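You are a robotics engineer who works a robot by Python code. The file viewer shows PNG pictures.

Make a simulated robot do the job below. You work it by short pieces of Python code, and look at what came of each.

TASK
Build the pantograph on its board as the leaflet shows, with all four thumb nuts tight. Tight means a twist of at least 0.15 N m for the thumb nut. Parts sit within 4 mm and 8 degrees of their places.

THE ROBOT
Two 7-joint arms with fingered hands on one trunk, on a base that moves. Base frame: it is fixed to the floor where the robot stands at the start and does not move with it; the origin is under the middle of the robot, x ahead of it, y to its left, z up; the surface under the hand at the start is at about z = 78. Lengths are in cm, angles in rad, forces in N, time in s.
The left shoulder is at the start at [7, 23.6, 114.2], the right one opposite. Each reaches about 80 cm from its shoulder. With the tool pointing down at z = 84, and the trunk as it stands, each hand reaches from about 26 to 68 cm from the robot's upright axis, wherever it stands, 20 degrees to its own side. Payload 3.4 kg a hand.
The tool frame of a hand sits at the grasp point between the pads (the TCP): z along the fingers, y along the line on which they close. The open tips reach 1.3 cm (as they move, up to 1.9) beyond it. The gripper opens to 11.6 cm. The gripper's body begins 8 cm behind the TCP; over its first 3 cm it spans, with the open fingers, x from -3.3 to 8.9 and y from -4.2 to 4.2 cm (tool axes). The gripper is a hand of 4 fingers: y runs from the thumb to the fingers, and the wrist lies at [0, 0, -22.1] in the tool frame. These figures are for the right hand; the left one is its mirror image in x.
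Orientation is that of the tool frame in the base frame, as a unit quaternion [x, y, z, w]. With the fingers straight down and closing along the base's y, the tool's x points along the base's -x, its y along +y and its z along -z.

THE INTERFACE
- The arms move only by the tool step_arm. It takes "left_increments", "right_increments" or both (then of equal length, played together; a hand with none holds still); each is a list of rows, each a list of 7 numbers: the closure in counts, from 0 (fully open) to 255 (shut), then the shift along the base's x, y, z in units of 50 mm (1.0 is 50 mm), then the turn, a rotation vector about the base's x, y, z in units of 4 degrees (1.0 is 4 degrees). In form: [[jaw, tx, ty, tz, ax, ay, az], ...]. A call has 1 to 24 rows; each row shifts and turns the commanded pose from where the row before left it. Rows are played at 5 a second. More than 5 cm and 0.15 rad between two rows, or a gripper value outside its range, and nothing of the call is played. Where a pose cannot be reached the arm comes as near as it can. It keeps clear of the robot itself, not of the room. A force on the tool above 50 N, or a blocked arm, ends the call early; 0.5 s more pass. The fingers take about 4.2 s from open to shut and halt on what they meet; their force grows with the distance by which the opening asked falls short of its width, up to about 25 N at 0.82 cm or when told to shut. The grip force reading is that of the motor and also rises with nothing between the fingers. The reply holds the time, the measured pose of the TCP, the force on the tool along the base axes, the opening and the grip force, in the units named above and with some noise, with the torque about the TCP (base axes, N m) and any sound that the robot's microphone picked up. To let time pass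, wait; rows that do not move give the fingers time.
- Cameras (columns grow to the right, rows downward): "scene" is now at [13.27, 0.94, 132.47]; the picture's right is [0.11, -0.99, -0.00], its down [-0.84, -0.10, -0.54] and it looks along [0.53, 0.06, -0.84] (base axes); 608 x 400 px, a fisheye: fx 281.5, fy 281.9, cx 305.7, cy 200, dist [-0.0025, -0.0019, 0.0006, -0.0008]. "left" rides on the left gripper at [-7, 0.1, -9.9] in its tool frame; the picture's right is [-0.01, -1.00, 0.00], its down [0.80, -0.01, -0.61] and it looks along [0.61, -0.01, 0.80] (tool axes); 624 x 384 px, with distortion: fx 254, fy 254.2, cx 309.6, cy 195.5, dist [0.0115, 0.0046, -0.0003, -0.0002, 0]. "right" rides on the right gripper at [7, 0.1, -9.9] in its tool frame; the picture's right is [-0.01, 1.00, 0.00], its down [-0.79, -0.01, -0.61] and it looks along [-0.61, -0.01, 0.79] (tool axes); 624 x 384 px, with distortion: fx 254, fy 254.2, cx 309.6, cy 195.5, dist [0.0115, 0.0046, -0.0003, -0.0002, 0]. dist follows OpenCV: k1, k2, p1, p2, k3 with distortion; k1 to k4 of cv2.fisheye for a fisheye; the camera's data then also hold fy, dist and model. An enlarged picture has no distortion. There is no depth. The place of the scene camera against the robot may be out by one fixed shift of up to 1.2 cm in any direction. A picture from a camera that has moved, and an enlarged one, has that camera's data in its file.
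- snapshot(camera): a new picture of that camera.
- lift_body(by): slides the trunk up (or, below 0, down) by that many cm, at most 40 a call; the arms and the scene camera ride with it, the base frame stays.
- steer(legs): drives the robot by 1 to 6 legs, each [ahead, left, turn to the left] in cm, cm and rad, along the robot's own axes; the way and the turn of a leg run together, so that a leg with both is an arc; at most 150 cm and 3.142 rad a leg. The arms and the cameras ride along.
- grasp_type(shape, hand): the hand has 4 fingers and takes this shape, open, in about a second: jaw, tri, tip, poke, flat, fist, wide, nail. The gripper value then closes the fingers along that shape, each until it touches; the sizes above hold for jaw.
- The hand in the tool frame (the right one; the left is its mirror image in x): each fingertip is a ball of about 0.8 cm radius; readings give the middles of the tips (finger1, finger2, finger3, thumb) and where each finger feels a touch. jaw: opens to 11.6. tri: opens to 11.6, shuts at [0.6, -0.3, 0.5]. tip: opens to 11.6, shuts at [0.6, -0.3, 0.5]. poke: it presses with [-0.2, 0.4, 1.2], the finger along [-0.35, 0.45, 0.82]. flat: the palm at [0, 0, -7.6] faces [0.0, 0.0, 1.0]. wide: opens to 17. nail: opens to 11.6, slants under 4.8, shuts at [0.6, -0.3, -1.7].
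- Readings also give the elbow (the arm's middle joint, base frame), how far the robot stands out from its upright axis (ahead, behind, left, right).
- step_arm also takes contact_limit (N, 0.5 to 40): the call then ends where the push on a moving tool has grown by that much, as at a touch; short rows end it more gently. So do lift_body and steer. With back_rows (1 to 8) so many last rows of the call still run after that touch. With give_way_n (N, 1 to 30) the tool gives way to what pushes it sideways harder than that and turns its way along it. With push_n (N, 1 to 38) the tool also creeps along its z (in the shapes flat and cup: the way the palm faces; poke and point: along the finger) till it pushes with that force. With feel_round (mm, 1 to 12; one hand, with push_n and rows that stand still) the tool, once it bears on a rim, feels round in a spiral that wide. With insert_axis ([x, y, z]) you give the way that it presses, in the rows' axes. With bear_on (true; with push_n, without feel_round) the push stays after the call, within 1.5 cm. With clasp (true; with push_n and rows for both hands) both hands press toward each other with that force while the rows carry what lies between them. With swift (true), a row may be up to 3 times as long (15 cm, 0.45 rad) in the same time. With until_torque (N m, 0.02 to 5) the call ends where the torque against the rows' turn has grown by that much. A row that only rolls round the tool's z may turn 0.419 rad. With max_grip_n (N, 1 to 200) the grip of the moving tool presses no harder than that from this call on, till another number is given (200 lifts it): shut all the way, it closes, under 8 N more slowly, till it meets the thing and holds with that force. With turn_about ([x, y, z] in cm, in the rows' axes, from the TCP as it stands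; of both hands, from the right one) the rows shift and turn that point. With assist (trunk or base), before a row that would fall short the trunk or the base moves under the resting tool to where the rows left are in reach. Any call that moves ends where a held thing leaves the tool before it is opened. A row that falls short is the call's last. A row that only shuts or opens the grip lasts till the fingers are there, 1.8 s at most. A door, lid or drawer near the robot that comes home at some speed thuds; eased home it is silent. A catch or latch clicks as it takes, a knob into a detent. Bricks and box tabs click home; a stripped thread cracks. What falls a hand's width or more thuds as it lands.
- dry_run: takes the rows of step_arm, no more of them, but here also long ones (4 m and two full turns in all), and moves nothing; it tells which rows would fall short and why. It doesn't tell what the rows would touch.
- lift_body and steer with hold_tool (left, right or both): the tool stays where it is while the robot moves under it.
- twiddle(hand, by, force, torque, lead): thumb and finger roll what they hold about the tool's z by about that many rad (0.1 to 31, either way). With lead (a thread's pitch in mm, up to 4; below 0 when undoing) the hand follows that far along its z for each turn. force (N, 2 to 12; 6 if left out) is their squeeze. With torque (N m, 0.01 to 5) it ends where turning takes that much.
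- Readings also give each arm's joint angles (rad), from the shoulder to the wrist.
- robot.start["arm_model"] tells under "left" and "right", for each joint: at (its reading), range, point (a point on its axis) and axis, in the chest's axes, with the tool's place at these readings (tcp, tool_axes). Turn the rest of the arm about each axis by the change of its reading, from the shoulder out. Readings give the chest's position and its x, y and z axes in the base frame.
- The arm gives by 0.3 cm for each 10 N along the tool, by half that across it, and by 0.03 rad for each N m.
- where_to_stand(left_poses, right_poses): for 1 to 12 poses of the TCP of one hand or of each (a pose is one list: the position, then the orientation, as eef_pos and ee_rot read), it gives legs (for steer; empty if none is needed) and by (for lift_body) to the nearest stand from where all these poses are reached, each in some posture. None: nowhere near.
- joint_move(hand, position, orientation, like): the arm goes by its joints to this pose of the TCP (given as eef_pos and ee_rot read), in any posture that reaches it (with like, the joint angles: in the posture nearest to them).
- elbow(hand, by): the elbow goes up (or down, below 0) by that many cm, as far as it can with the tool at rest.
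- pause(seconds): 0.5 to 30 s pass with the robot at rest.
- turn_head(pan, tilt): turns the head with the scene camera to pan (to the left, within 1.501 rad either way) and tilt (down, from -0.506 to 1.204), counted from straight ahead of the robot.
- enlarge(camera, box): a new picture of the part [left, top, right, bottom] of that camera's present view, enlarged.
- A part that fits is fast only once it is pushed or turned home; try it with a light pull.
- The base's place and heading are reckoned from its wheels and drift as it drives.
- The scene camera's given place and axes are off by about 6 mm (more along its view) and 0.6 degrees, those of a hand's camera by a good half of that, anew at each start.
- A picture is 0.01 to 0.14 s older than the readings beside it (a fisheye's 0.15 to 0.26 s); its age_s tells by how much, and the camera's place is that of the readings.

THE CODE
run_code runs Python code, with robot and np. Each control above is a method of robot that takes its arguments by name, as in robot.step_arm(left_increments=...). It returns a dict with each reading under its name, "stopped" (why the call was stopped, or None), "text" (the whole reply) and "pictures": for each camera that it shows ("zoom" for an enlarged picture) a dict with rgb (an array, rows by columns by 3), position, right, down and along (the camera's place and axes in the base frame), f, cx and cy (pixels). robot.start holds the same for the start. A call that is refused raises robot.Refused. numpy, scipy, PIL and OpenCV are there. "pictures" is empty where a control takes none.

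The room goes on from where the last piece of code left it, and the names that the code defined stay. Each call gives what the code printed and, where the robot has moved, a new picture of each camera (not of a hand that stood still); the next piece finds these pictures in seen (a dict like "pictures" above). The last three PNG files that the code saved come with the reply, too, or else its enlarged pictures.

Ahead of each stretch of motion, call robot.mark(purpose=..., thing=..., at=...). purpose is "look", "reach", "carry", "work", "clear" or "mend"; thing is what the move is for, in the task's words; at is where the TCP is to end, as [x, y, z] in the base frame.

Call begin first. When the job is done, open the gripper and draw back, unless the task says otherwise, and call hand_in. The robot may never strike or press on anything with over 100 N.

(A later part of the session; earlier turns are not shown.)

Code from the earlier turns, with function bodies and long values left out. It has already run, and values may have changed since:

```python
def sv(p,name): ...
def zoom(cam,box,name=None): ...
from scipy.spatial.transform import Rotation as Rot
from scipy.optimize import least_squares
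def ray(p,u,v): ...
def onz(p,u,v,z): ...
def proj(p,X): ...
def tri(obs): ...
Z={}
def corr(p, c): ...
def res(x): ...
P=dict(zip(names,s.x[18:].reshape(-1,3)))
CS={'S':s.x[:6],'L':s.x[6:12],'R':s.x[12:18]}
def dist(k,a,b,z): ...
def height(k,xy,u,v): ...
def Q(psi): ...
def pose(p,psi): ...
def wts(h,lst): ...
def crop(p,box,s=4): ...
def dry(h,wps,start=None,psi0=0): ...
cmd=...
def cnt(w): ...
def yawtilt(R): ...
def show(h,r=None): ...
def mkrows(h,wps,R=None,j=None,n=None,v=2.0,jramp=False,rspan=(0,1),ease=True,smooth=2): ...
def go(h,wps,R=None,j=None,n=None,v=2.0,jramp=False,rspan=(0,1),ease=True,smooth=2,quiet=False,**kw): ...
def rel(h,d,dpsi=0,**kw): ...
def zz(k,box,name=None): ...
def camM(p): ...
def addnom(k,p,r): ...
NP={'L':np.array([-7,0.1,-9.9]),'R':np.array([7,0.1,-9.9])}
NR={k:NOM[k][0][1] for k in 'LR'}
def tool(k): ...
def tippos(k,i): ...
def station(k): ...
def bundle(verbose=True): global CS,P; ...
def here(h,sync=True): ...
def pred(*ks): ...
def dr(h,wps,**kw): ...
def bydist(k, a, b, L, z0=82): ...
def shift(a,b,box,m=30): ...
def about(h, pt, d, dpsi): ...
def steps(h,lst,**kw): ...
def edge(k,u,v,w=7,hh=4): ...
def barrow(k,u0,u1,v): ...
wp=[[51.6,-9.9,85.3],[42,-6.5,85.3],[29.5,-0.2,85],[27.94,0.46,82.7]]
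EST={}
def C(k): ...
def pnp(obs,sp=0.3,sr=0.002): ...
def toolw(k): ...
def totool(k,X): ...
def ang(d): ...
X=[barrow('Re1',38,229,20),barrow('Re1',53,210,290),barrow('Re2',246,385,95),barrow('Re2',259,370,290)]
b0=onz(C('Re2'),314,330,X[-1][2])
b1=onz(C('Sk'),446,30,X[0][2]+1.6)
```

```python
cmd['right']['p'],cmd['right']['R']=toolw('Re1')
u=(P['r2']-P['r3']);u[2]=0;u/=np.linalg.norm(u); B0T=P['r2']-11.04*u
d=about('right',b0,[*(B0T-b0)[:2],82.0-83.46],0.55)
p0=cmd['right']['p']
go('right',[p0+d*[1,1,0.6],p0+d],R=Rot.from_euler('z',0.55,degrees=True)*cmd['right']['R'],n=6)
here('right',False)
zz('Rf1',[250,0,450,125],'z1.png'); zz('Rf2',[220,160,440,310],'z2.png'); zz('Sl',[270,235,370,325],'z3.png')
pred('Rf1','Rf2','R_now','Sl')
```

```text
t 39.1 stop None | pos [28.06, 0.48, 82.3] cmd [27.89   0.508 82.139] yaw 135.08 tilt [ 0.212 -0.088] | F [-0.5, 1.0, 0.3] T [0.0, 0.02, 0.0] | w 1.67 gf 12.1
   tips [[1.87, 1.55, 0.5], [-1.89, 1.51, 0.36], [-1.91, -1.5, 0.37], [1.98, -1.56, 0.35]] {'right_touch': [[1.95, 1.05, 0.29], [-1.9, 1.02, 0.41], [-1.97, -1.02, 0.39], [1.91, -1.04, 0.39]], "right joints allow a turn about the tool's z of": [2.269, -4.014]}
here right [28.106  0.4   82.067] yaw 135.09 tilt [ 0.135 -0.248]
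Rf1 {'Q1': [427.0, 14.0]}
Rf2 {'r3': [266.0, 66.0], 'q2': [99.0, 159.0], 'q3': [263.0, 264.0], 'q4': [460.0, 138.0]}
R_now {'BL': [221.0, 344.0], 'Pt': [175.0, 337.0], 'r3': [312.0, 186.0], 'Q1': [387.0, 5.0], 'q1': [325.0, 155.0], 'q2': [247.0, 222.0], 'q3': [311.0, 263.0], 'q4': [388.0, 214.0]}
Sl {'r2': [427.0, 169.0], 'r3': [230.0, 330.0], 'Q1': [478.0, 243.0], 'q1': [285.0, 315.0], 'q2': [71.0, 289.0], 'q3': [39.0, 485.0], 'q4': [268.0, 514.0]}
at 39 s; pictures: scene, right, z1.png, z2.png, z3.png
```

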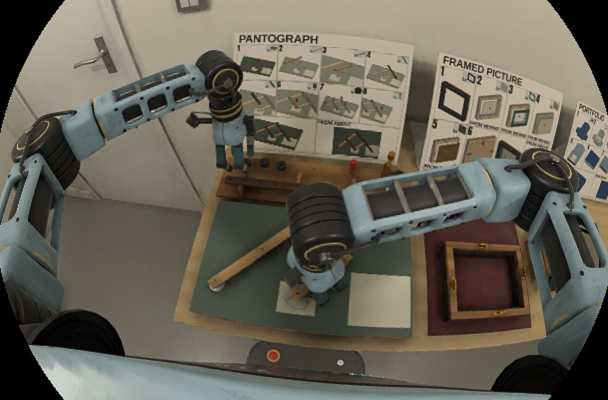

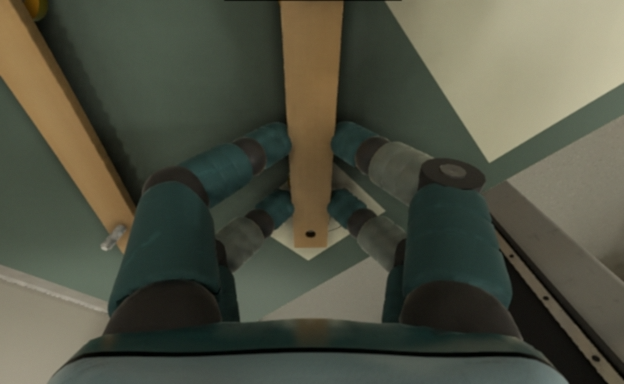

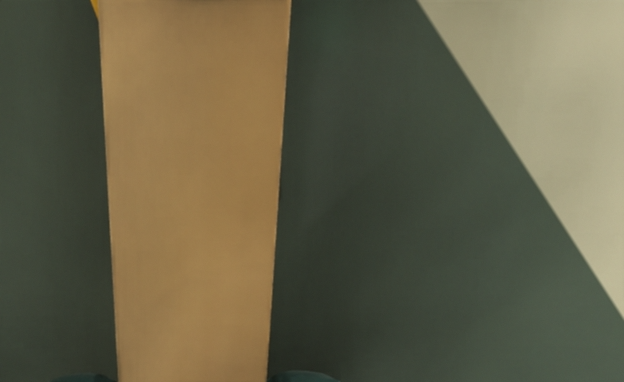

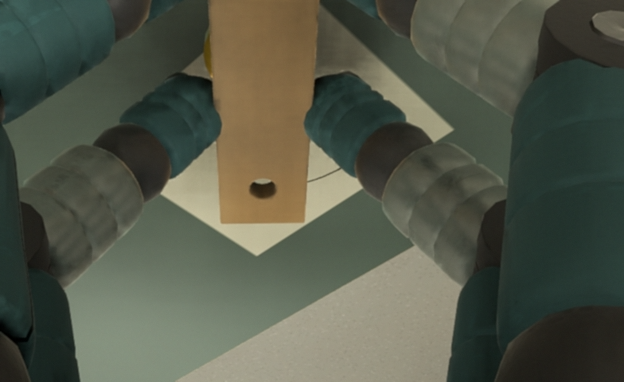

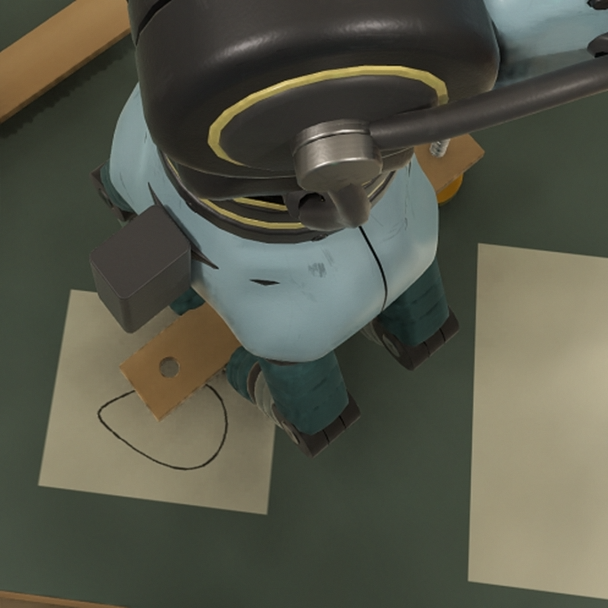

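```python
P['Q2']=onz(C('Sk'),469,581,79.96)
zz('Rf3',[440,120,560,195],'z1.png'); pred('Rf3')
pnp([('Rf2','q3',257,255),('Rf2','q4',453,129)],sp=0.15)
EST['Sl']=EST['Sk']
X=[barrow('Rf1',102,288,50),barrow('Rf1',114,272,290)]
b0,_=tri([(C('Rf2'),262.5,188),(C('Sl'),169,367)]); print(b0,_,totool('Rf2',b0),ang(X[0]-b0),B0T-b0)
def circ(k,c,r): return np.array([proj(C(k),np.array(c)+[r*np.cos(a),r*np.sin(a),0]) for a in np.linspace(0,6.283,72)])
print(circ('Rf1',P['r2'],1.22).min(0),circ('Rf1',P['r2'],1.22).max(0),circ('Rf2',P['r3'],1.22).min(0),circ('Rf2',P['r3'],1.22).max(0))
```

```text
Rf3 {'Q2': [276.0, 238.0]}
pnp Rf world shift [-0.225 -0.009  0.171] rot deg [0.021 0.048 0.031] res [ 0.3  0.3 -0.1 -0. ]
Rf1 50 99.6 287.7 [32.402 -4.166 82.285] tool [ 6.428  0.032 -0.017]
Rf1 290 112.6 271.9 [30.662 -2.406 82.261] tool [ 3.952  0.012 -0.002]
[25.177  3.13  82.075] [np.float64(0.0019012865324509584), np.float64(0.0019012865324508938)] [-3.841 -0.04   0.154] -45.27730469051721 [ 0.045  0.08  -1.755]
[  84.15  -174.043] [287.237  86.979] [204.653   8.807] [312.668  98.459]
at 39 s; pictures: z1.png
```

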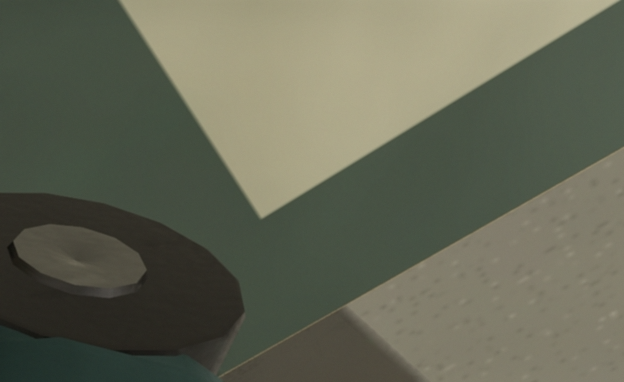

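```python
cmd['right']['p'],cmd['right']['R']=toolw('Rf1')
steps('right',[([0.05,0.085,-0.1],),([0,0,-0.15],),([0,0,-0.15],),([0,0,-0.2],),([0,0,-0.2],),([0,0,-0.1],),([0,0,-0.1],),([0,0,0],)],contact_limit=3)
here('right',False)
zz('Rg1',[250,0,450,125],'z1.png'); zz('Rg2',[220,160,440,310],'z2.png'); zz('Sm',[270,235,370,325],'z3.png')
pred('Rg2')
```

```text
t 41.0 stop stopped in row 7 (right hand): the force on the tool changed by as much as was asked; the commanded pose now lies on the row's line, as far along as the tool got | pos [28.05, 0.4, 81.57] cmd [27.92   0.476 81.244] yaw 135.08 tilt [ 0.212 -0.088] | F [-1.0, -0.2, 1.6] T [0.02, -0.01, 0.01] | w 1.61 gf 12.3
   tips [[1.85, 1.48, 0.38], [-1.89, 1.51, 0.36], [-1.91, -1.5, 0.37], [1.85, -1.56, 0.46]] {'right_touch': [[1.94, 0.95, 0.4], [-1.92, 1.0, 0.42], [-1.87, -1.09, 0.39], [1.89, -1.05, 0.35]], "right joints allow a turn about the tool's z of": [2.269, -4.014], 'stopped in row 7 (right hand)': "the force on the tool changed by as much as was asked; the commanded pose now lies on the row's line, as far along as the tool got"}
here right [28.063  0.556 81.477] yaw 135.16 tilt [ 0.15 -0.12]
Rg2 {'r3': [270.0, 76.0], 'q2': [97.0, 170.0], 'q3': [266.0, 277.0], 'q4': [471.0, 150.0]}
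at 41 s; pictures: scene, right, z1.png, z2.png, z3.png
```

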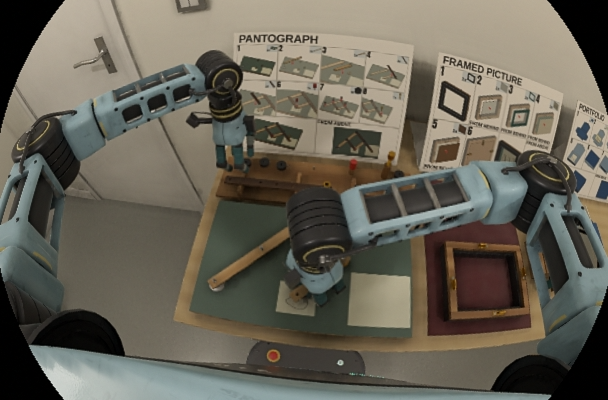

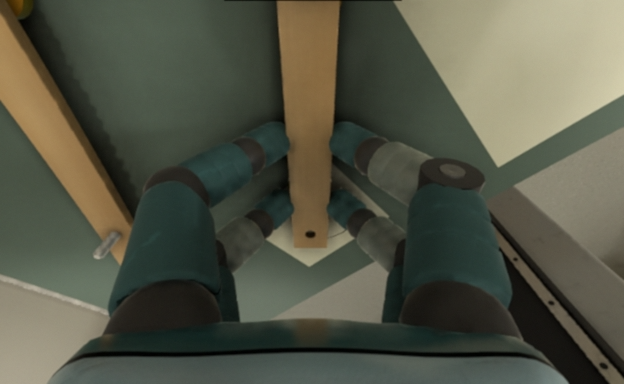

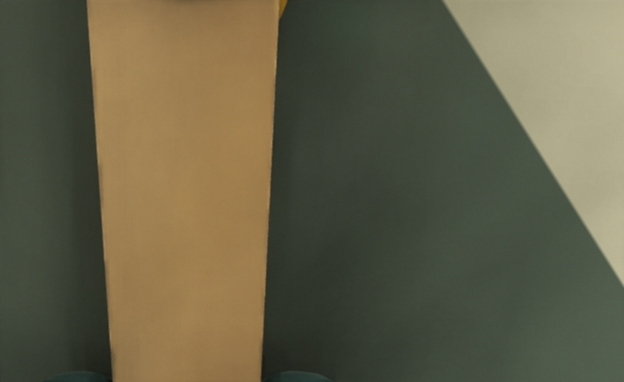

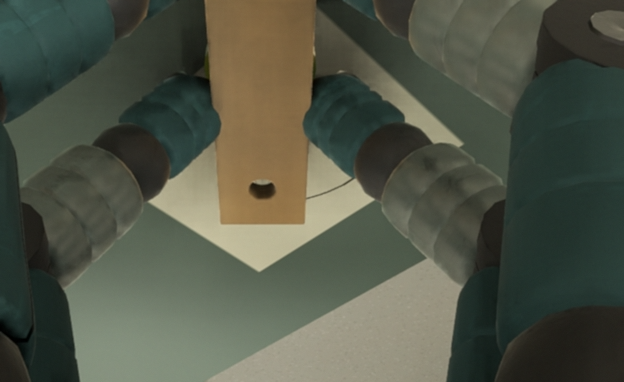

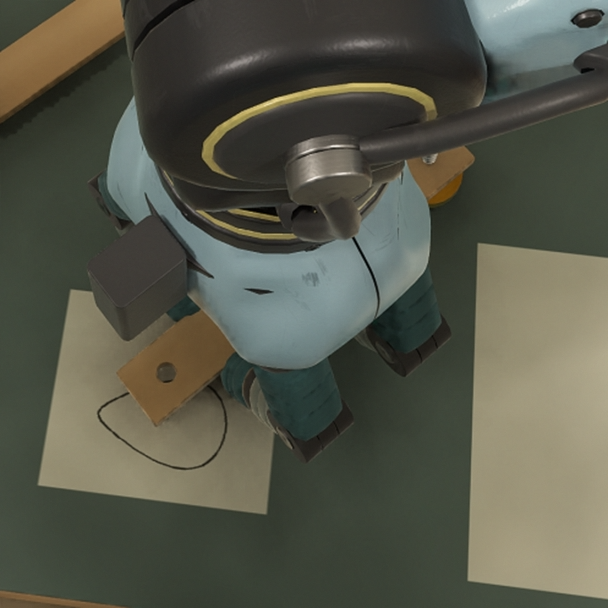

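```python
pnp([('Rg2','q3',259,271),('Rg2','q4',463,145)],sp=0.15); EST['Sm']=EST['Sk']
b0,_=tri([(C('Rg2'),262,189),(C('Sm'),166,372)]); print(b0,_,totool('Rg2',b0),B0T-b0)
X=[barrow('Rg1',90,277,50),barrow('Rg1',107,265,290)]; print(ang(X[0]-b0))
```

```text
pnp Rg world shift [-0.174 -0.065  0.108] rot deg [0.026 0.033 0.05 ] res [ 0.5  0.6 -0.2 -0.4]
[25.17   3.252 81.431] [np.float64(0.003007664756913023), np.float64(0.003007664756918364)] [-3.867 -0.051  0.148] [ 0.052 -0.042 -1.111]
Rg1 50 89.5 276.6 [32.497 -3.978 81.571] tool [ 6.426 -0.082  0.035]
Rg1 290 106.2 264.8 [30.728 -2.233 81.564] tool [ 3.942 -0.074  0.036]
-44.618924498890934
at 41 s; pictures: none, as the robot has not moved
```

```python
here('right')
robot.mark(purpose='clear',thing='short light bar',at=[28.1,0.5,85])
steps('right',[([0,0,0],0,cnt(2.9)),([0,0,0],)])
robot.mark(purpose='reach',thing='short dark bar',at=[47.4,-11,85.5])
go('right',[[28.06,0.55,86.5],[38,-5.5,87.5],[47.4,-11,87],[47.4,-11,85.0]],R=89.4,rspan=(0.15,0.9),n=16)
zz('Sn',[275,205,365,305],'z1.png'); zz('So',[215,155,340,215],'z2.png')
here('left');zz('Lh1',[215,60,415,215],'z3.png');
pred('Sn','Lh1')
```

```text
here right [28.063  0.556 81.477] yaw 135.16 tilt [ 0.15 -0.12]
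t 42.1 stop None | pos [27.95, 0.59, 81.5] cmd [28.063  0.556 81.477] yaw 135.08 tilt [ 0.212 -0.088] | F [-0.2, -0.4, 0.1] T [-0.02, -0.01, -0.02] | w 2.91 gf 0.0
   tips [[1.89, 2.28, 0.55], [-1.92, 2.1, 0.47], [-1.89, -2.24, 0.51], [1.94, -2.26, 0.54]] {'left_mean force': [-0.16, -0.01, 0.12], 'right_mean force': [-0.12, 0.3, 0.64], "right joints allow a turn about the tool's z of": [2.269, -4.014]}
t 45.8 stop None | pos [47.47, -11.24, 85.03] cmd [ 47.4 -11.   85. ] yaw 89.51 tilt [0.083 0.405] | F [0.0, 0.2, -0.3] T [0.0, 0.01, 0.0] | w 2.91 gf 0.0
   tips [[1.89, 2.28, 0.55], [-1.92, 2.1, 0.47], [-1.89, -2.24, 0.51], [1.94, -2.26, 0.54]] {"right joints allow a turn about the tool's z of": [1.92, -4.014]}
here left [51.681 19.285 85.511] yaw 89.56 tilt [-0.027  0.321]
Sn {'r1': [225.0, 93.0], 'r2': [431.0, 324.0], 'r3': [230.0, 487.0], 'Q1': [483.0, 399.0], 'q1': [287.0, 472.0], 'q2': [69.0, 446.0]}
Lh1 {'A0': [113.0, 34.0], 'C0': [303.0, 37.0], 'C1': [300.0, 320.0], 'N1': [445.0, 182.0], 'N2': [443.0, 323.0], 'p1': [477.0, 115.0]}
at 46 s; pictures: scene, right, z1.png, z2.png, z3.png
```

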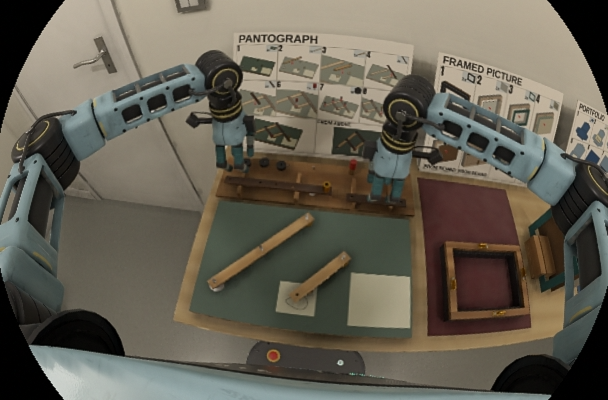

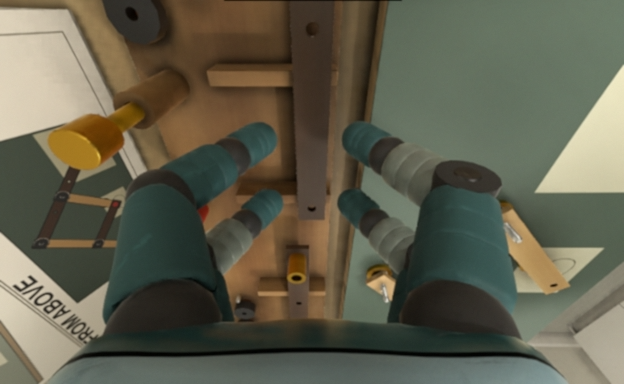

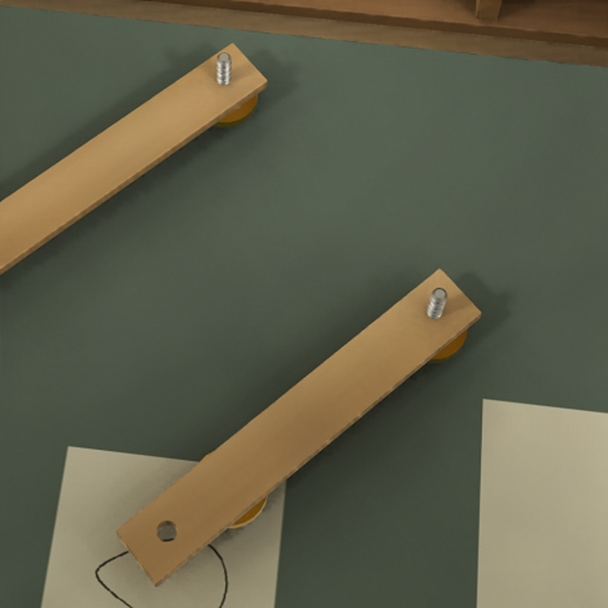

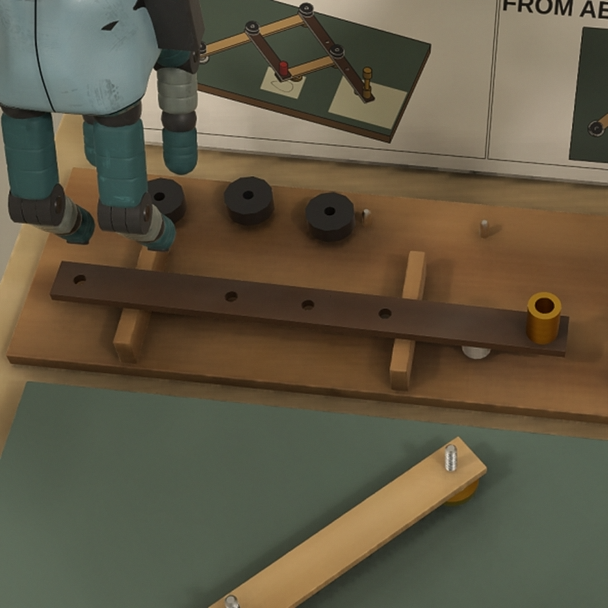

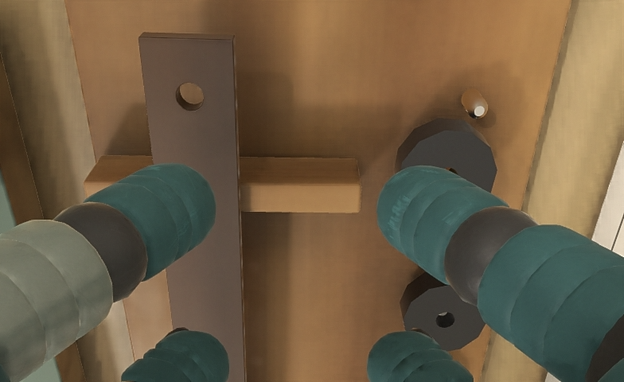

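```python
pnp([('Sn','Q1',484,400),('Sn','q2',69,447)],sp=0.1); EST['So']=EST['Sn']
ZS=82.95
P['sA2']=onz(C('Sn'),224,58,ZS-0.03); P['sB1']=onz(C('Sn'),440,294,ZS); P['hB0']=onz(C('Sn'),166.5,531,81.37)
print(P['sA2'],P['sB1'],P['hB0'],np.linalg.norm((P['sA2']-P['sB1'])[:2]),np.linalg.norm((P['hB0']-P['sB1'])[:2]),ang(P['sB1']-P['sA2']))
pnp([('Lh1','p1',480,112),('Lh1','N2',446,319)],sp=0.15)
c0=onz(C('Lh1'),190,97,80.98); print(c0,[onz(C('So'),u,v,80.98) for u,v in[(80,279),(231,296),(308,305),(385,314)]],onz(C('So'),545,305,82.98))
print(toolw('Lh1')[0])
cs=onz(C('So'),545,305,82.98); print(ang(cs-onz(C('So'),80,279,80.98)))
print('rail',onz(C('Lh1'),300,186,80.58),onz(C('Lh1'),300,211,80.58))
```

```text
pnp Sn world shift [ 0.02   0.006 -0.013] rot deg [ 0.009 -0.019 -0.001] res [-0.2  0.   0.2 -0.1]
[40.88   3.148 82.92 ] [33.037 -4.598 82.95 ] [25.2    3.234 81.37 ] 11.023276673142357 11.079980645655596 -135.3546384714402
pnp Lh world shift [-0.081 -0.048  0.108] rot deg [-0.022  0.008 -0.014] res [ 0.  -0.3 -0.2  0.4]
[49.131 21.803 80.98 ] [array([49.294, 21.821, 80.98 ]), array([49.084, 14.472, 80.98 ]), array([48.959, 10.77 , 80.98 ]), array([48.836,  7.101, 80.98 ])] [48.711 -0.281 82.98 ]
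[51.598 19.233 85.621]
-91.50976492834863
rail [51.601 19.508 80.58 ] [51.603 18.822 80.58 ]
at 46 s; pictures: none, as the robot has not moved
```

```python
cmd['left']['p'],cmd['left']['R']=toolw('Lh1')
robot.mark(purpose='reach',thing='long dark bar',at=[49.05,15.85,81.25])
go('left',[[49.05,15.85,84],[49.05,15.85,81.25]],R=88.5,n=10,contact_limit=4)
here('left',False)
zz('Li1',[240,0,440,125],'z1.png');zz('Li2',[215,150,415,275],'z2.png');zz('Li3',[390,0,560,200],'z3.png')
pred('Li3')
```

```text
t 49.1 stop None | pos [49.24, 15.69, 81.08] cmd [49.05 15.85 81.25] yaw 88.70 tilt [-0.242  0.084] | F [-0.5, 0.7, -0.5] T [-0.03, -0.03, 0.01] | w 2.94 gf 0.0
   tips [[-1.88, 2.31, 0.37], [1.89, 2.1, 0.41], [1.92, -2.29, 0.49], [-1.88, -2.15, 0.35]] {"left joints allow a turn about the tool's z of": [3.84, -2.094]}
here left [49.066 15.791 81.098] yaw 88.51 tilt [-0.243  0.18 ]
Li3 {'C1': [121.0, 352.0], 'N1': [311.0, 180.0], 'N2': [275.0, 354.0], 'p1': [362.0, 92.0]}
at 49 s; pictures: scene, left, z1.png, z2.png, z3.png
```

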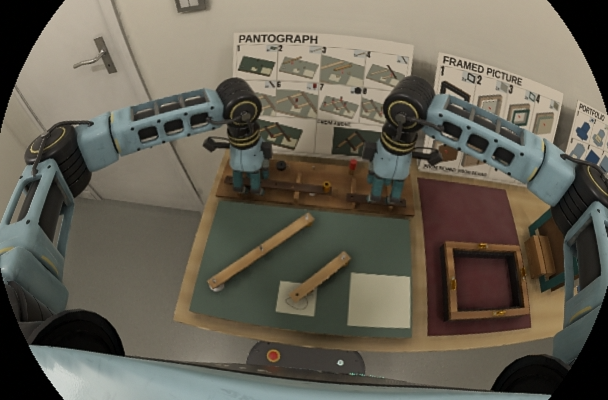

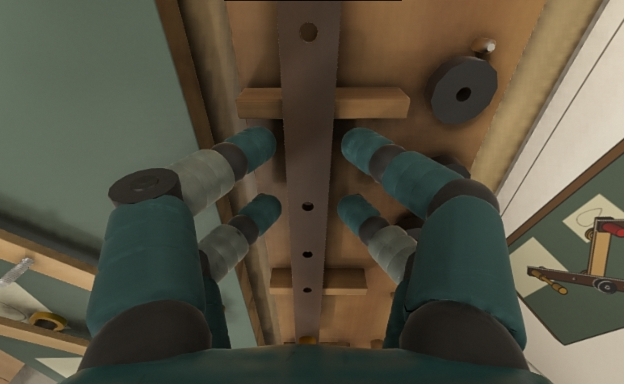

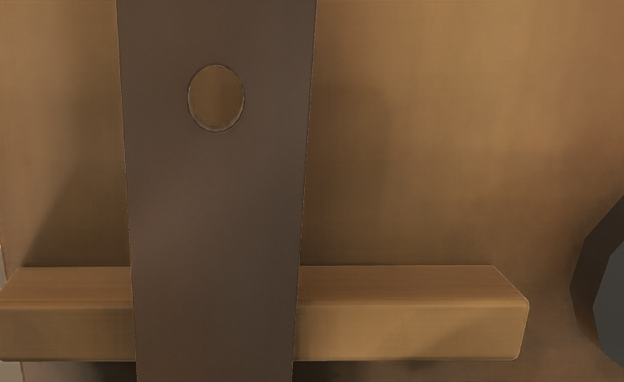

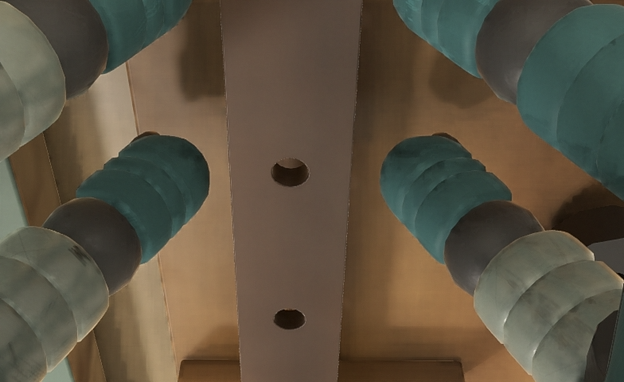

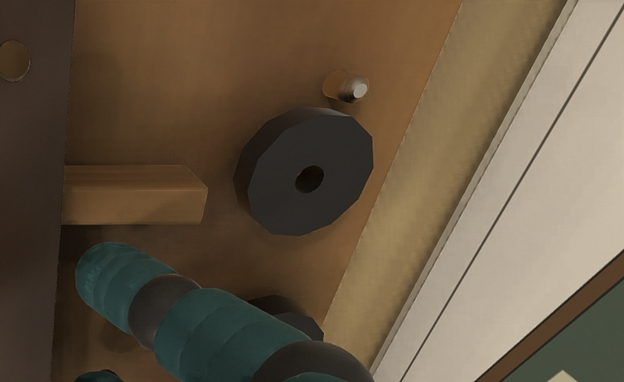

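```python
X=[barrow('Li1',121,312,98),barrow('Li1',130,303,230),barrow('Li2',230,351,172),barrow('Li2',238,343,319)]
z=bydist('Li2',(290,172),(289.5,319),11.04/3);print(z)
for z in(80.9,81.0):
    a=onz(C('Li1'),216,98,z);b=onz(C('Li2'),289.5,319,z);print(np.linalg.norm(a-b),totool('Li1',a),totool('Li1',b))
```

```text
Li1 98 121.7 309.3 [49.141 21.829 80.958] tool [-6.038  0.081  0.159]
Li1 230 127.6 299.7 [49.094 20.534 80.993] tool [-4.742  0.094  0.12 ]
Li2 172 228.5 350.3 [48.941 14.501 81.042] tool [1.293 0.09  0.053]
Li2 319 237.6 341.2 [48.859 10.814 81.033] tool [4.981 0.077 0.05 ]
81.03543575854863
11.174880710606777 [-6.033  0.076  0.217] [5.142 0.076 0.183]
11.062940615056867 [-6.042  0.075  0.117] [5.021 0.075 0.084]
at 49 s; pictures: none, as the robot has not moved
```

```python
here('left')
steps('left',[([0,0,0.08],0,255),([0,0,0],),([0,0,0],),([0,0,0],)],max_grip_n=16)
zz('Lj1',[240,0,440,125],'z1.png');zz('Lj2',[215,150,415,275],'z2.png')
u=P['sB1']-P['sA2'];u[2]=0;u/=np.linalg.norm(u); T=P['sA2']+6.04*u; print(T)
wp=[[49.07,15.8,86.5],[43,8,86.5],[T[0],T[1],86],[T[0],T[1],84.4]]
print(dr('left',wp,R=44.65,rspan=(0.2,0.9),n=20))
```

```text
here left [49.066 15.791 81.098] yaw 88.51 tilt [-0.243  0.18 ]
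t 51.0 stop None | pos [49.13, 15.69, 81.29] cmd [49.066 15.791 81.178] yaw 88.70 tilt [-0.16   0.164] | F [0.2, 0.4, -0.6] T [0.0, 0.04, -0.01] | w 1.78 gf 15.8
   tips [[-1.92, 1.65, 0.34], [1.89, 1.65, 0.42], [1.94, -1.4, 0.39], [-1.87, -1.41, 0.35]] {'left_mean force': [0.32, -0.07, 0.15], 'left_touch': [[-1.86, 1.17, 0.43], [1.95, 1.04, 0.39], [1.9, -0.9, 0.39], [-1.93, -0.93, 0.38]], 'right_mean force': [0.31, -0.42, 0.09], "left joints allow a turn about the tool's z of": [3.84, -2.094]}
[36.583 -1.097 82.92 ]
every row is in reach
left fingertips at the last pose, as now bent (base frame): [[36.9, 1.3, 84.0], [34.2, -1.4, 84.0], [36.3, -3.6, 84.0], [39.0, -0.9, 84.1]]
at 51 s; pictures: scene, left, z1.png, z2.png
```

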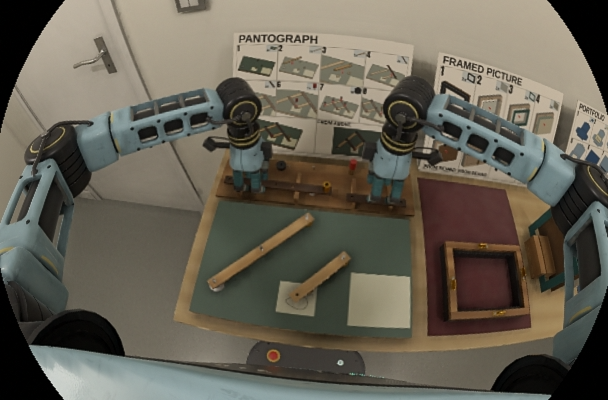

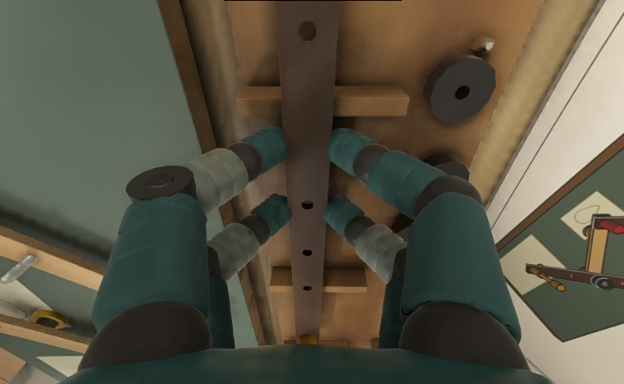

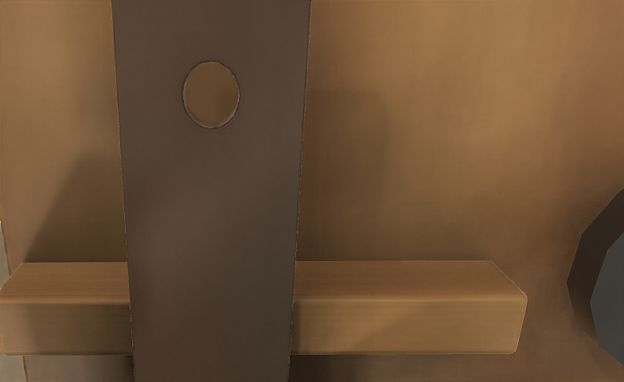

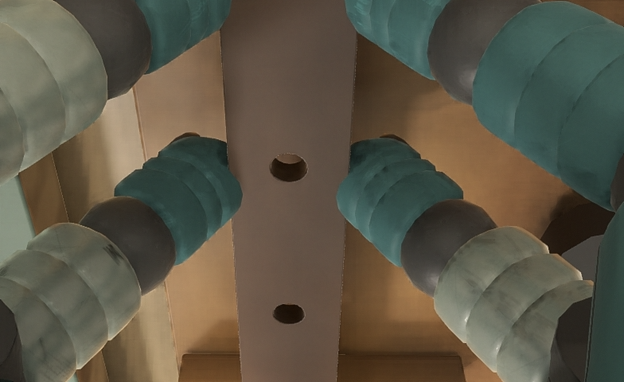

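```python
robot.mark(purpose='carry',thing='long dark bar',at=[T[0],T[1],82.0])
wp=[[49.07,15.8,86.5],[40,10,86.5],[T[0],T[1],86],[T[0],T[1],84.3]]
print(dr('left',wp,R=44.65,rspan=(0.2,0.85),n=22))
go('left',wp,R=44.65,rspan=(0.2,0.85),n=22)
here('left',False)
zz('Lk1',[240,0,440,125],'z1.png');zz('Lk2',[215,190,415,315],'z2.png');zz('Sp',[320,225,400,315],'z3.png')
pred('Lk1','Lk2','Sp')
```

```text
every row is in reach
left fingertips at the last pose, as now bent (base frame): [[36.9, 1.3, 83.9], [34.2, -1.4, 83.9], [36.3, -3.5, 83.9], [39.0, -0.9, 84.0]]
t 55.7 stop None | pos [36.63, -1.28, 84.34] cmd [36.583 -1.097 84.3  ] yaw 44.67 tilt [-0.293 -0.492] | F [-0.1, 0.9, -1.7] T [0.04, 0.0, -0.01] | w 1.79 gf 16.2
   tips [[-1.92, 1.65, 0.34], [1.89, 1.65, 0.42], [1.94, -1.4, 0.39], [-1.88, -1.36, 0.38]] {'left_touch': [[-1.88, 1.14, 0.44], [1.9, 1.07, 0.37], [1.86, -0.84, 0.4], [-1.93, -0.95, 0.39]], "left joints allow a turn about the tool's z of": [3.665, -2.269]}
here left [36.52  -1.291 84.331] yaw 44.54 tilt [-0.355 -0.578]
Lk1 {'r1': [218.0, 55.0], 'sA2': [214.0, 68.0]}
Lk2 {'r2': [290.0, 56.0], 'Q1': [279.0, 130.0], 'q1': [9.0, 65.0], 'Q2': [51.0, 288.0], 'sB1': [290.0, 137.0]}
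Sp {'r2': [175.0, 218.0], 'Q1': [229.0, 297.0], 'q1': [23.0, 374.0], 'q4': [4.0, 586.0], 'sB1': [183.0, 186.0]}
at 56 s; pictures: scene, left, z1.png, z2.png, z3.png
```

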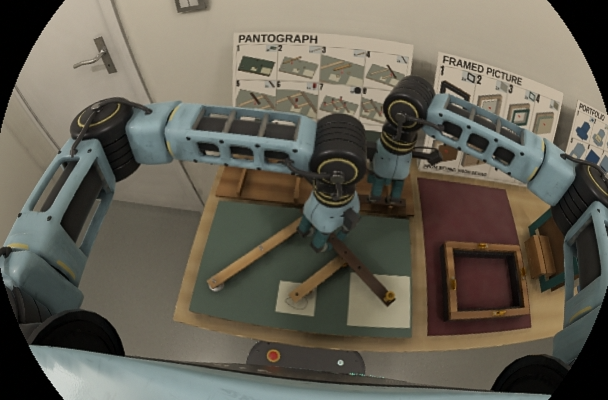

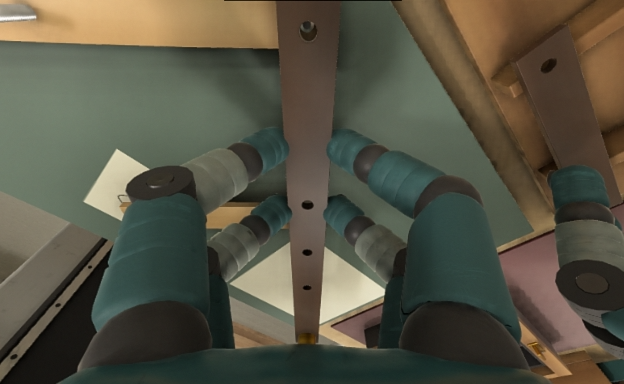

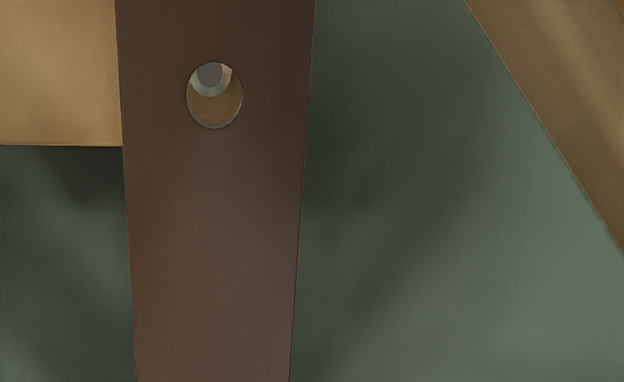

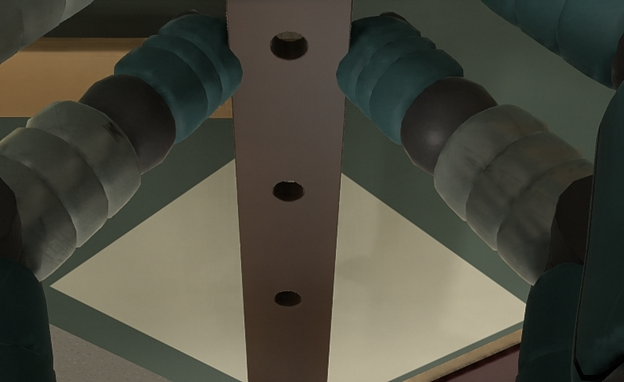

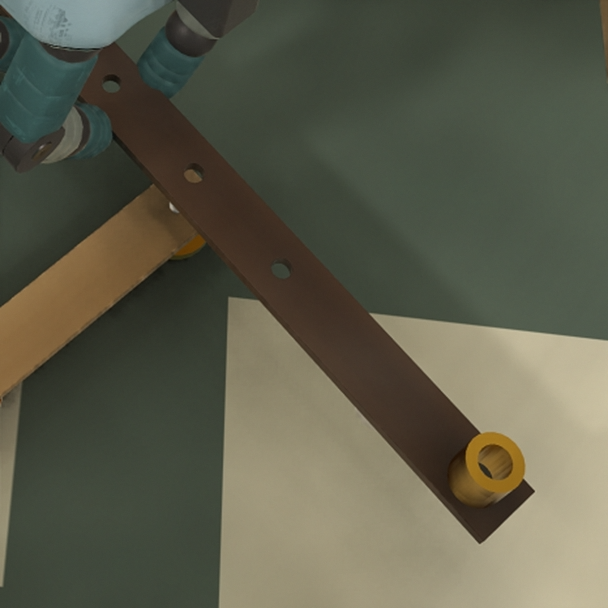

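```python
pnp([('Lk1','sA2',210,74),('Lk2','Q2',51,287)],sp=0.15); pnp([('Sp','Q1',229,297)],sp=0.05)
p,R=toolw('Lk1')
def ontool(k,u,v,z):
    p,R=toolw(k); o,d=ray(C(k),u,v); o2=R.inv().apply(o-p); d2=R.inv().apply(d); return o+d*(z-o2[2])/d2[2]
c0=ontool('Lk1',214,95,0.17); c2=ontool('Lk2',288,190,0.19); print(c0,c2,np.linalg.norm(c0-c2))
print(P['sA2']-c0,P['sB1']-c2)
for a,b in[((289,46),(112,84)),((288,190),(194,173)),((288,298),(282,269))]:
    X,e=tri([(C('Lk2'),*a),(C('Sp'),*b)]); print(X,np.array(e),totool('Lk2',X))
print(P['sB1']-onz(C('Sp'),194,173,c2[2]))
```

```text
pnp Lk world shift [0.084 0.015 0.076] rot deg [-0.008  0.01  -0.   ] res [ 0.  -0.1 -0.   0.1]
pnp Sp world shift [-0.     0.001 -0.   ] rot deg [0.003 0.001 0.001] res [-0.  0.]
[40.856  3.043 84.168] [33.007 -4.674 84.277] 11.006917369123817
[ 0.025  0.105 -1.248] [ 0.03   0.075 -1.327]
[35.577 -2.181 84.203] [0.021 0.021] [1.362 0.075 0.222]
[32.952 -4.762 84.207] [0.027 0.027] [5.043 0.077 0.261]
[30.3   -7.375 84.212] [0.02 0.02] [8.766 0.075 0.299]
[ 0.097  0.18  -1.327]
at 56 s; pictures: none, as the robot has not moved
```

```python
cmd['left']['p'],cmd['left']['R']=toolw('Lk1')
steps('left',[([0.04,0.115,-0.2],),([0,0,-0.3],),([0,0,-0.15],)])
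here('left',False)
zz('Ll1',[240,0,440,125],'z1.png');zz('Ll2',[215,190,415,315],'z2.png');zz('Sq',[320,225,400,315],'z3.png')
pred('Ll1','Ll2','Sq')
```

```text
t 56.6 stop None | pos [36.63, -1.11, 83.69] cmd [36.642 -1.162 83.759] yaw 44.67 tilt [-0.293 -0.492] | F [0.5, -0.2, -0.2] T [0.02, 0.01, -0.02] | w 1.77 gf 15.8
   tips [[-1.9, 1.53, 0.45], [1.89, 1.65, 0.42], [1.94, -1.4, 0.39], [-1.88, -1.5, 0.36]] {'left_touch': [[-1.88, 1.0, 0.51], [1.93, 1.11, 0.4], [1.9, -0.84, 0.39], [-1.92, -0.96, 0.42]], "left joints allow a turn about the tool's z of": [3.665, -2.269]}
here left [36.534 -0.938 83.768] yaw 44.65 tilt [-0.269 -0.505]
Ll1 {'r1': [236.0, 81.0], 'sA2': [236.0, 100.0]}
Ll2 {'r2': [300.0, 81.0], 'Q1': [287.0, 154.0], 'q1': [13.0, 89.0], 'Q2': [55.0, 310.0], 'sB1': [301.0, 167.0]}
Sq {'r2': [175.0, 218.0], 'Q1': [229.0, 297.0], 'q1': [23.0, 374.0], 'q4': [4.0, 586.0], 'sB1': [183.0, 186.0]}
at 57 s; pictures: scene, left, z1.png, z2.png, z3.png
```

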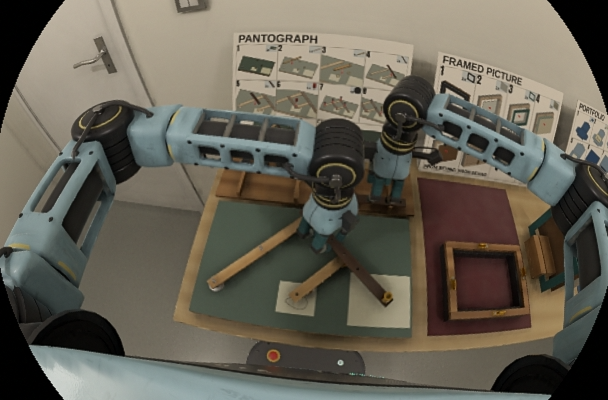

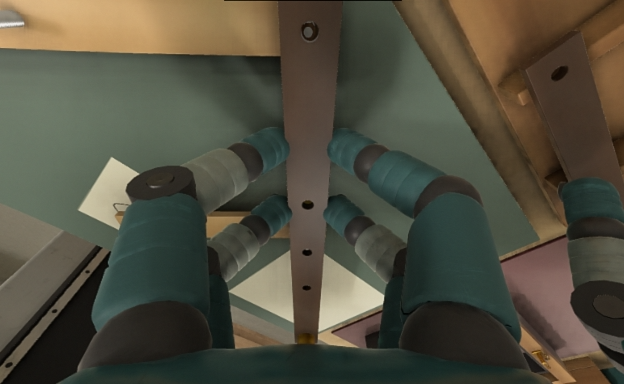

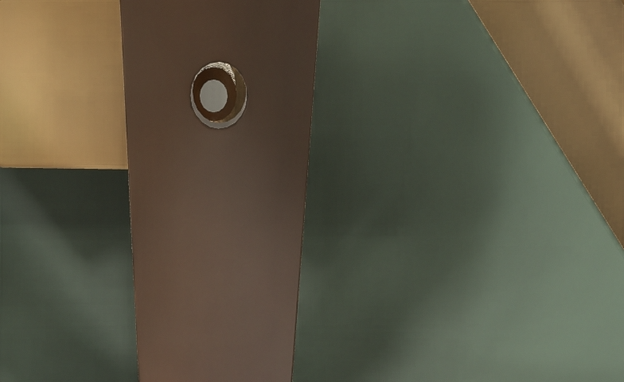

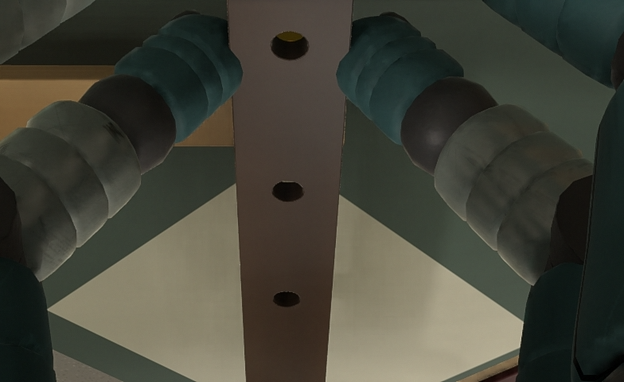

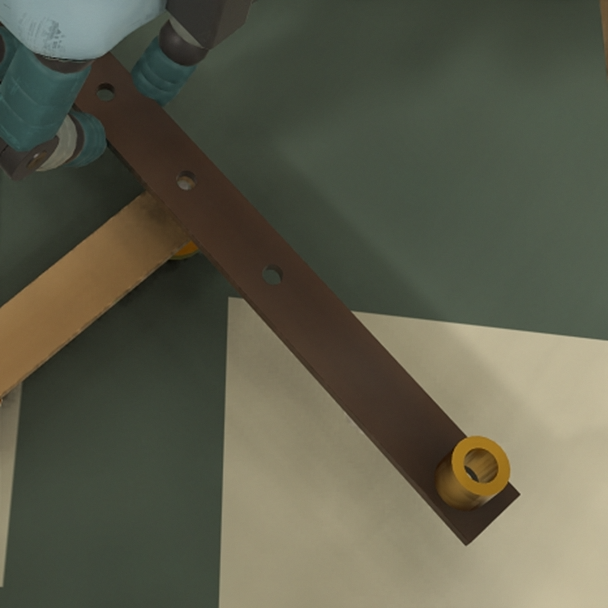

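```python
steps('left',[([-0.015,0.025,-0.1],),([0,0,-0.15],),([0,0,-0.15],),([0,0,-0.15],),([0,0,-0.25],),([0,0,-0.3],),([0,0,-0.3],),([0,0,-0.25],),([0,0,-0.15],),([0,0,-0.1],),([0,0,-0.1],),([0,0,-0.1],),([0,0,0],)],contact_limit=4)
here('left',False)
zz('Lm1',[240,0,440,125],'z1.png');zz('Lm2',[215,190,415,315],'z2.png');zz('Sr',[320,225,400,315],'z3.png')
```

```text
t 59.1 stop stopped in row 10 (left hand): the force on the tool changed by as much as was asked; the commanded pose now lies on the row's line, as far along as the tool got | pos [36.76, -1.19, 82.12] cmd [36.627 -1.137 81.659] yaw 44.67 tilt [-0.293 -0.492] | F [0.7, 0.1, 0.6] T [0.03, -0.04, -0.03] | w 1.79 gf 16.3
   tips [[-1.9, 1.53, 0.45], [1.84, 1.46, 0.39], [1.89, -1.53, 0.43], [-1.88, -1.5, 0.36]] {'left_touch': [[-1.99, 0.97, 0.36], [1.89, 1.06, 0.46], [1.9, -0.99, 0.32], [-1.83, -0.97, 0.4]], "left joints allow a turn about the tool's z of": [3.665, -2.269], 'stopped in row 10 (left hand)': "the force on the tool changed by as much as was asked; the commanded pose now lies on the row's line, as far along as the tool got"}
here left [36.639 -0.943 82.107] yaw 44.68 tilt [-0.311 -0.462]
at 59 s; pictures: scene, left, z1.png, z2.png, z3.png
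```

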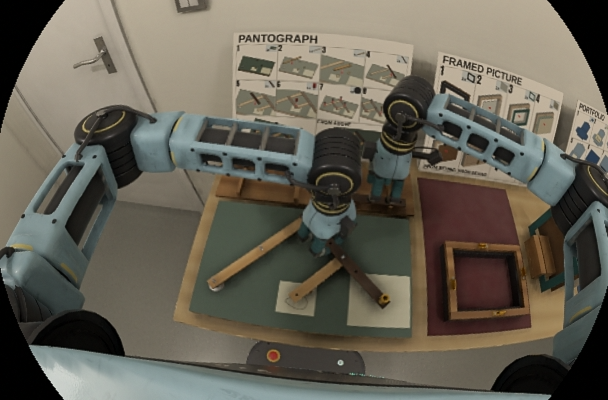

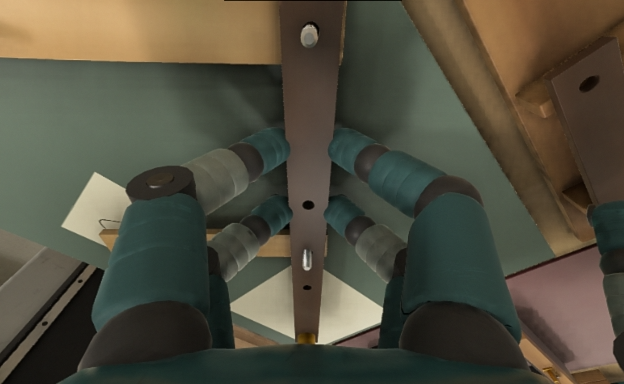

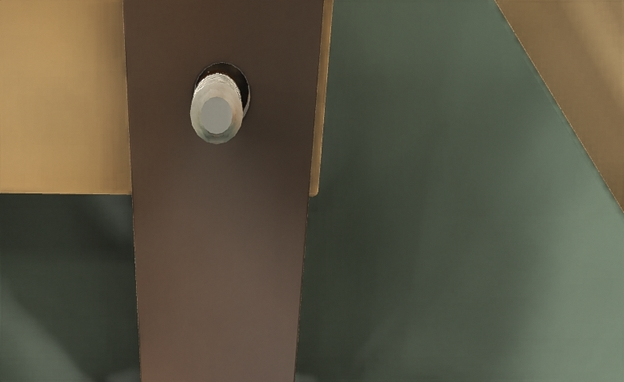

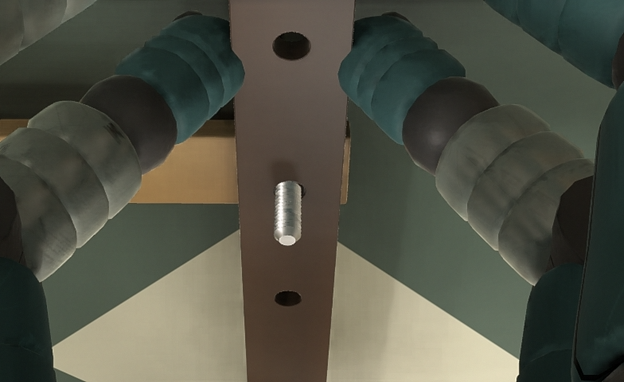

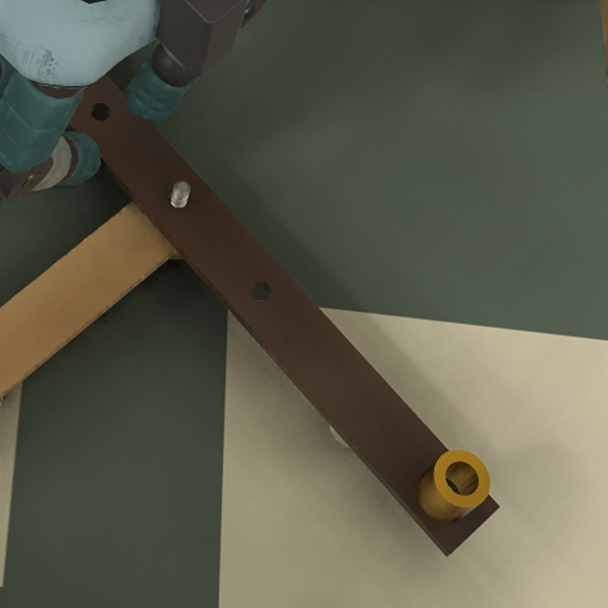

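```python
c2=ontool('Lm2',290,190,0.22); print(c2,height('Lm2',c2,288,240))
here('left')
robot.mark(purpose='clear',thing='long dark bar',at=[36.6,-0.9,87])
steps('left',[([0,0,0],0,cnt(2.9)),([0,0,0],)])
robot.mark(purpose='reach',thing='thumb nut',at=[55.2,10.5,87])
wp=[[36.64,-0.94,87.5],[44,8,88],[55.1,10.3,87.5]]
print(dr('left',wp,R=90,rspan=(0.2,0.9),n=16))
go('left',wp,R=90,rspan=(0.2,0.9),n=16)
zz('Ss',[240,200,360,310],'z1.png')
here('right'); zz('Rh1',[240,0,440,125],'z2.png');zz('Rh2',[220,130,400,250],'z3.png'); pred('Rh1','Rh2','Ss')
```

```text
[33.054 -4.398 81.935] [33.036 -4.38  83.091]
here left [36.639 -0.943 82.107] yaw 44.68 tilt [-0.311 -0.462]
t 60.4 stop None | pos [36.74, -1.22, 82.04] cmd [36.639 -0.943 82.107] yaw 44.67 tilt [-0.293 -0.492] | F [0.5, 0.6, -0.2] T [0.0, 0.0, 0.01] | w 3.03 gf 0.1
   tips [[-1.91, 2.13, 0.45], [1.95, 2.19, 0.41], [1.9, -2.18, 0.49], [-1.91, -2.22, 0.38]] {'left_mean force': [-0.15, 0.01, 0.24], 'right_mean force': [-0.12, 0.04, -0.05], "left joints allow a turn about the tool's z of": [3.665, -2.269]}
every row is in reach
left fingertips at the last pose, as now bent (base frame): [[52.9, 12.1, 87.1], [52.9, 8.3, 87.1], [57.3, 8.3, 87.0], [57.3, 12.1, 87.1]]
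t 64.1 stop None | pos [55.1, 10.11, 87.35] cmd [55.1 10.3 87.5] yaw 90.00 tilt [-0.081  0.243] | F [-0.2, -0.3, 0.2] T [-0.01, 0.03, 0.01] | w 3.04 gf 0.1
   tips [[-1.91, 2.13, 0.45], [1.95, 2.19, 0.41], [1.9, -2.18, 0.49], [-1.91, -2.22, 0.38]] {"left joints allow a turn about the tool's z of": [3.84, -2.094]}
here right [ 47.493 -11.397  85.061] yaw 89.64 tilt [0.165 0.251]
Rh1 {'D1': [236.0, 100.0]}
Rh2 {'B0': [146.0, 256.0], 'D0': [323.0, 255.0]}
Ss {'D0': [555.0, 11.0], 'r1': [341.0, 125.0], 'r2': [512.0, 316.0], 'r3': [345.0, 452.0], 'Q1': [555.0, 379.0], 'q1': [392.0, 440.0], 'q2': [211.0, 418.0], 'q3': [184.0, 584.0], 'q4': [377.0, 608.0], 'sA2': [340.0, 95.0], 'sB1': [519.0, 291.0], 'hB0': [292.0, 488.0]}
at 64 s; pictures: scene, left, z1.png, z2.png, z3.png
```

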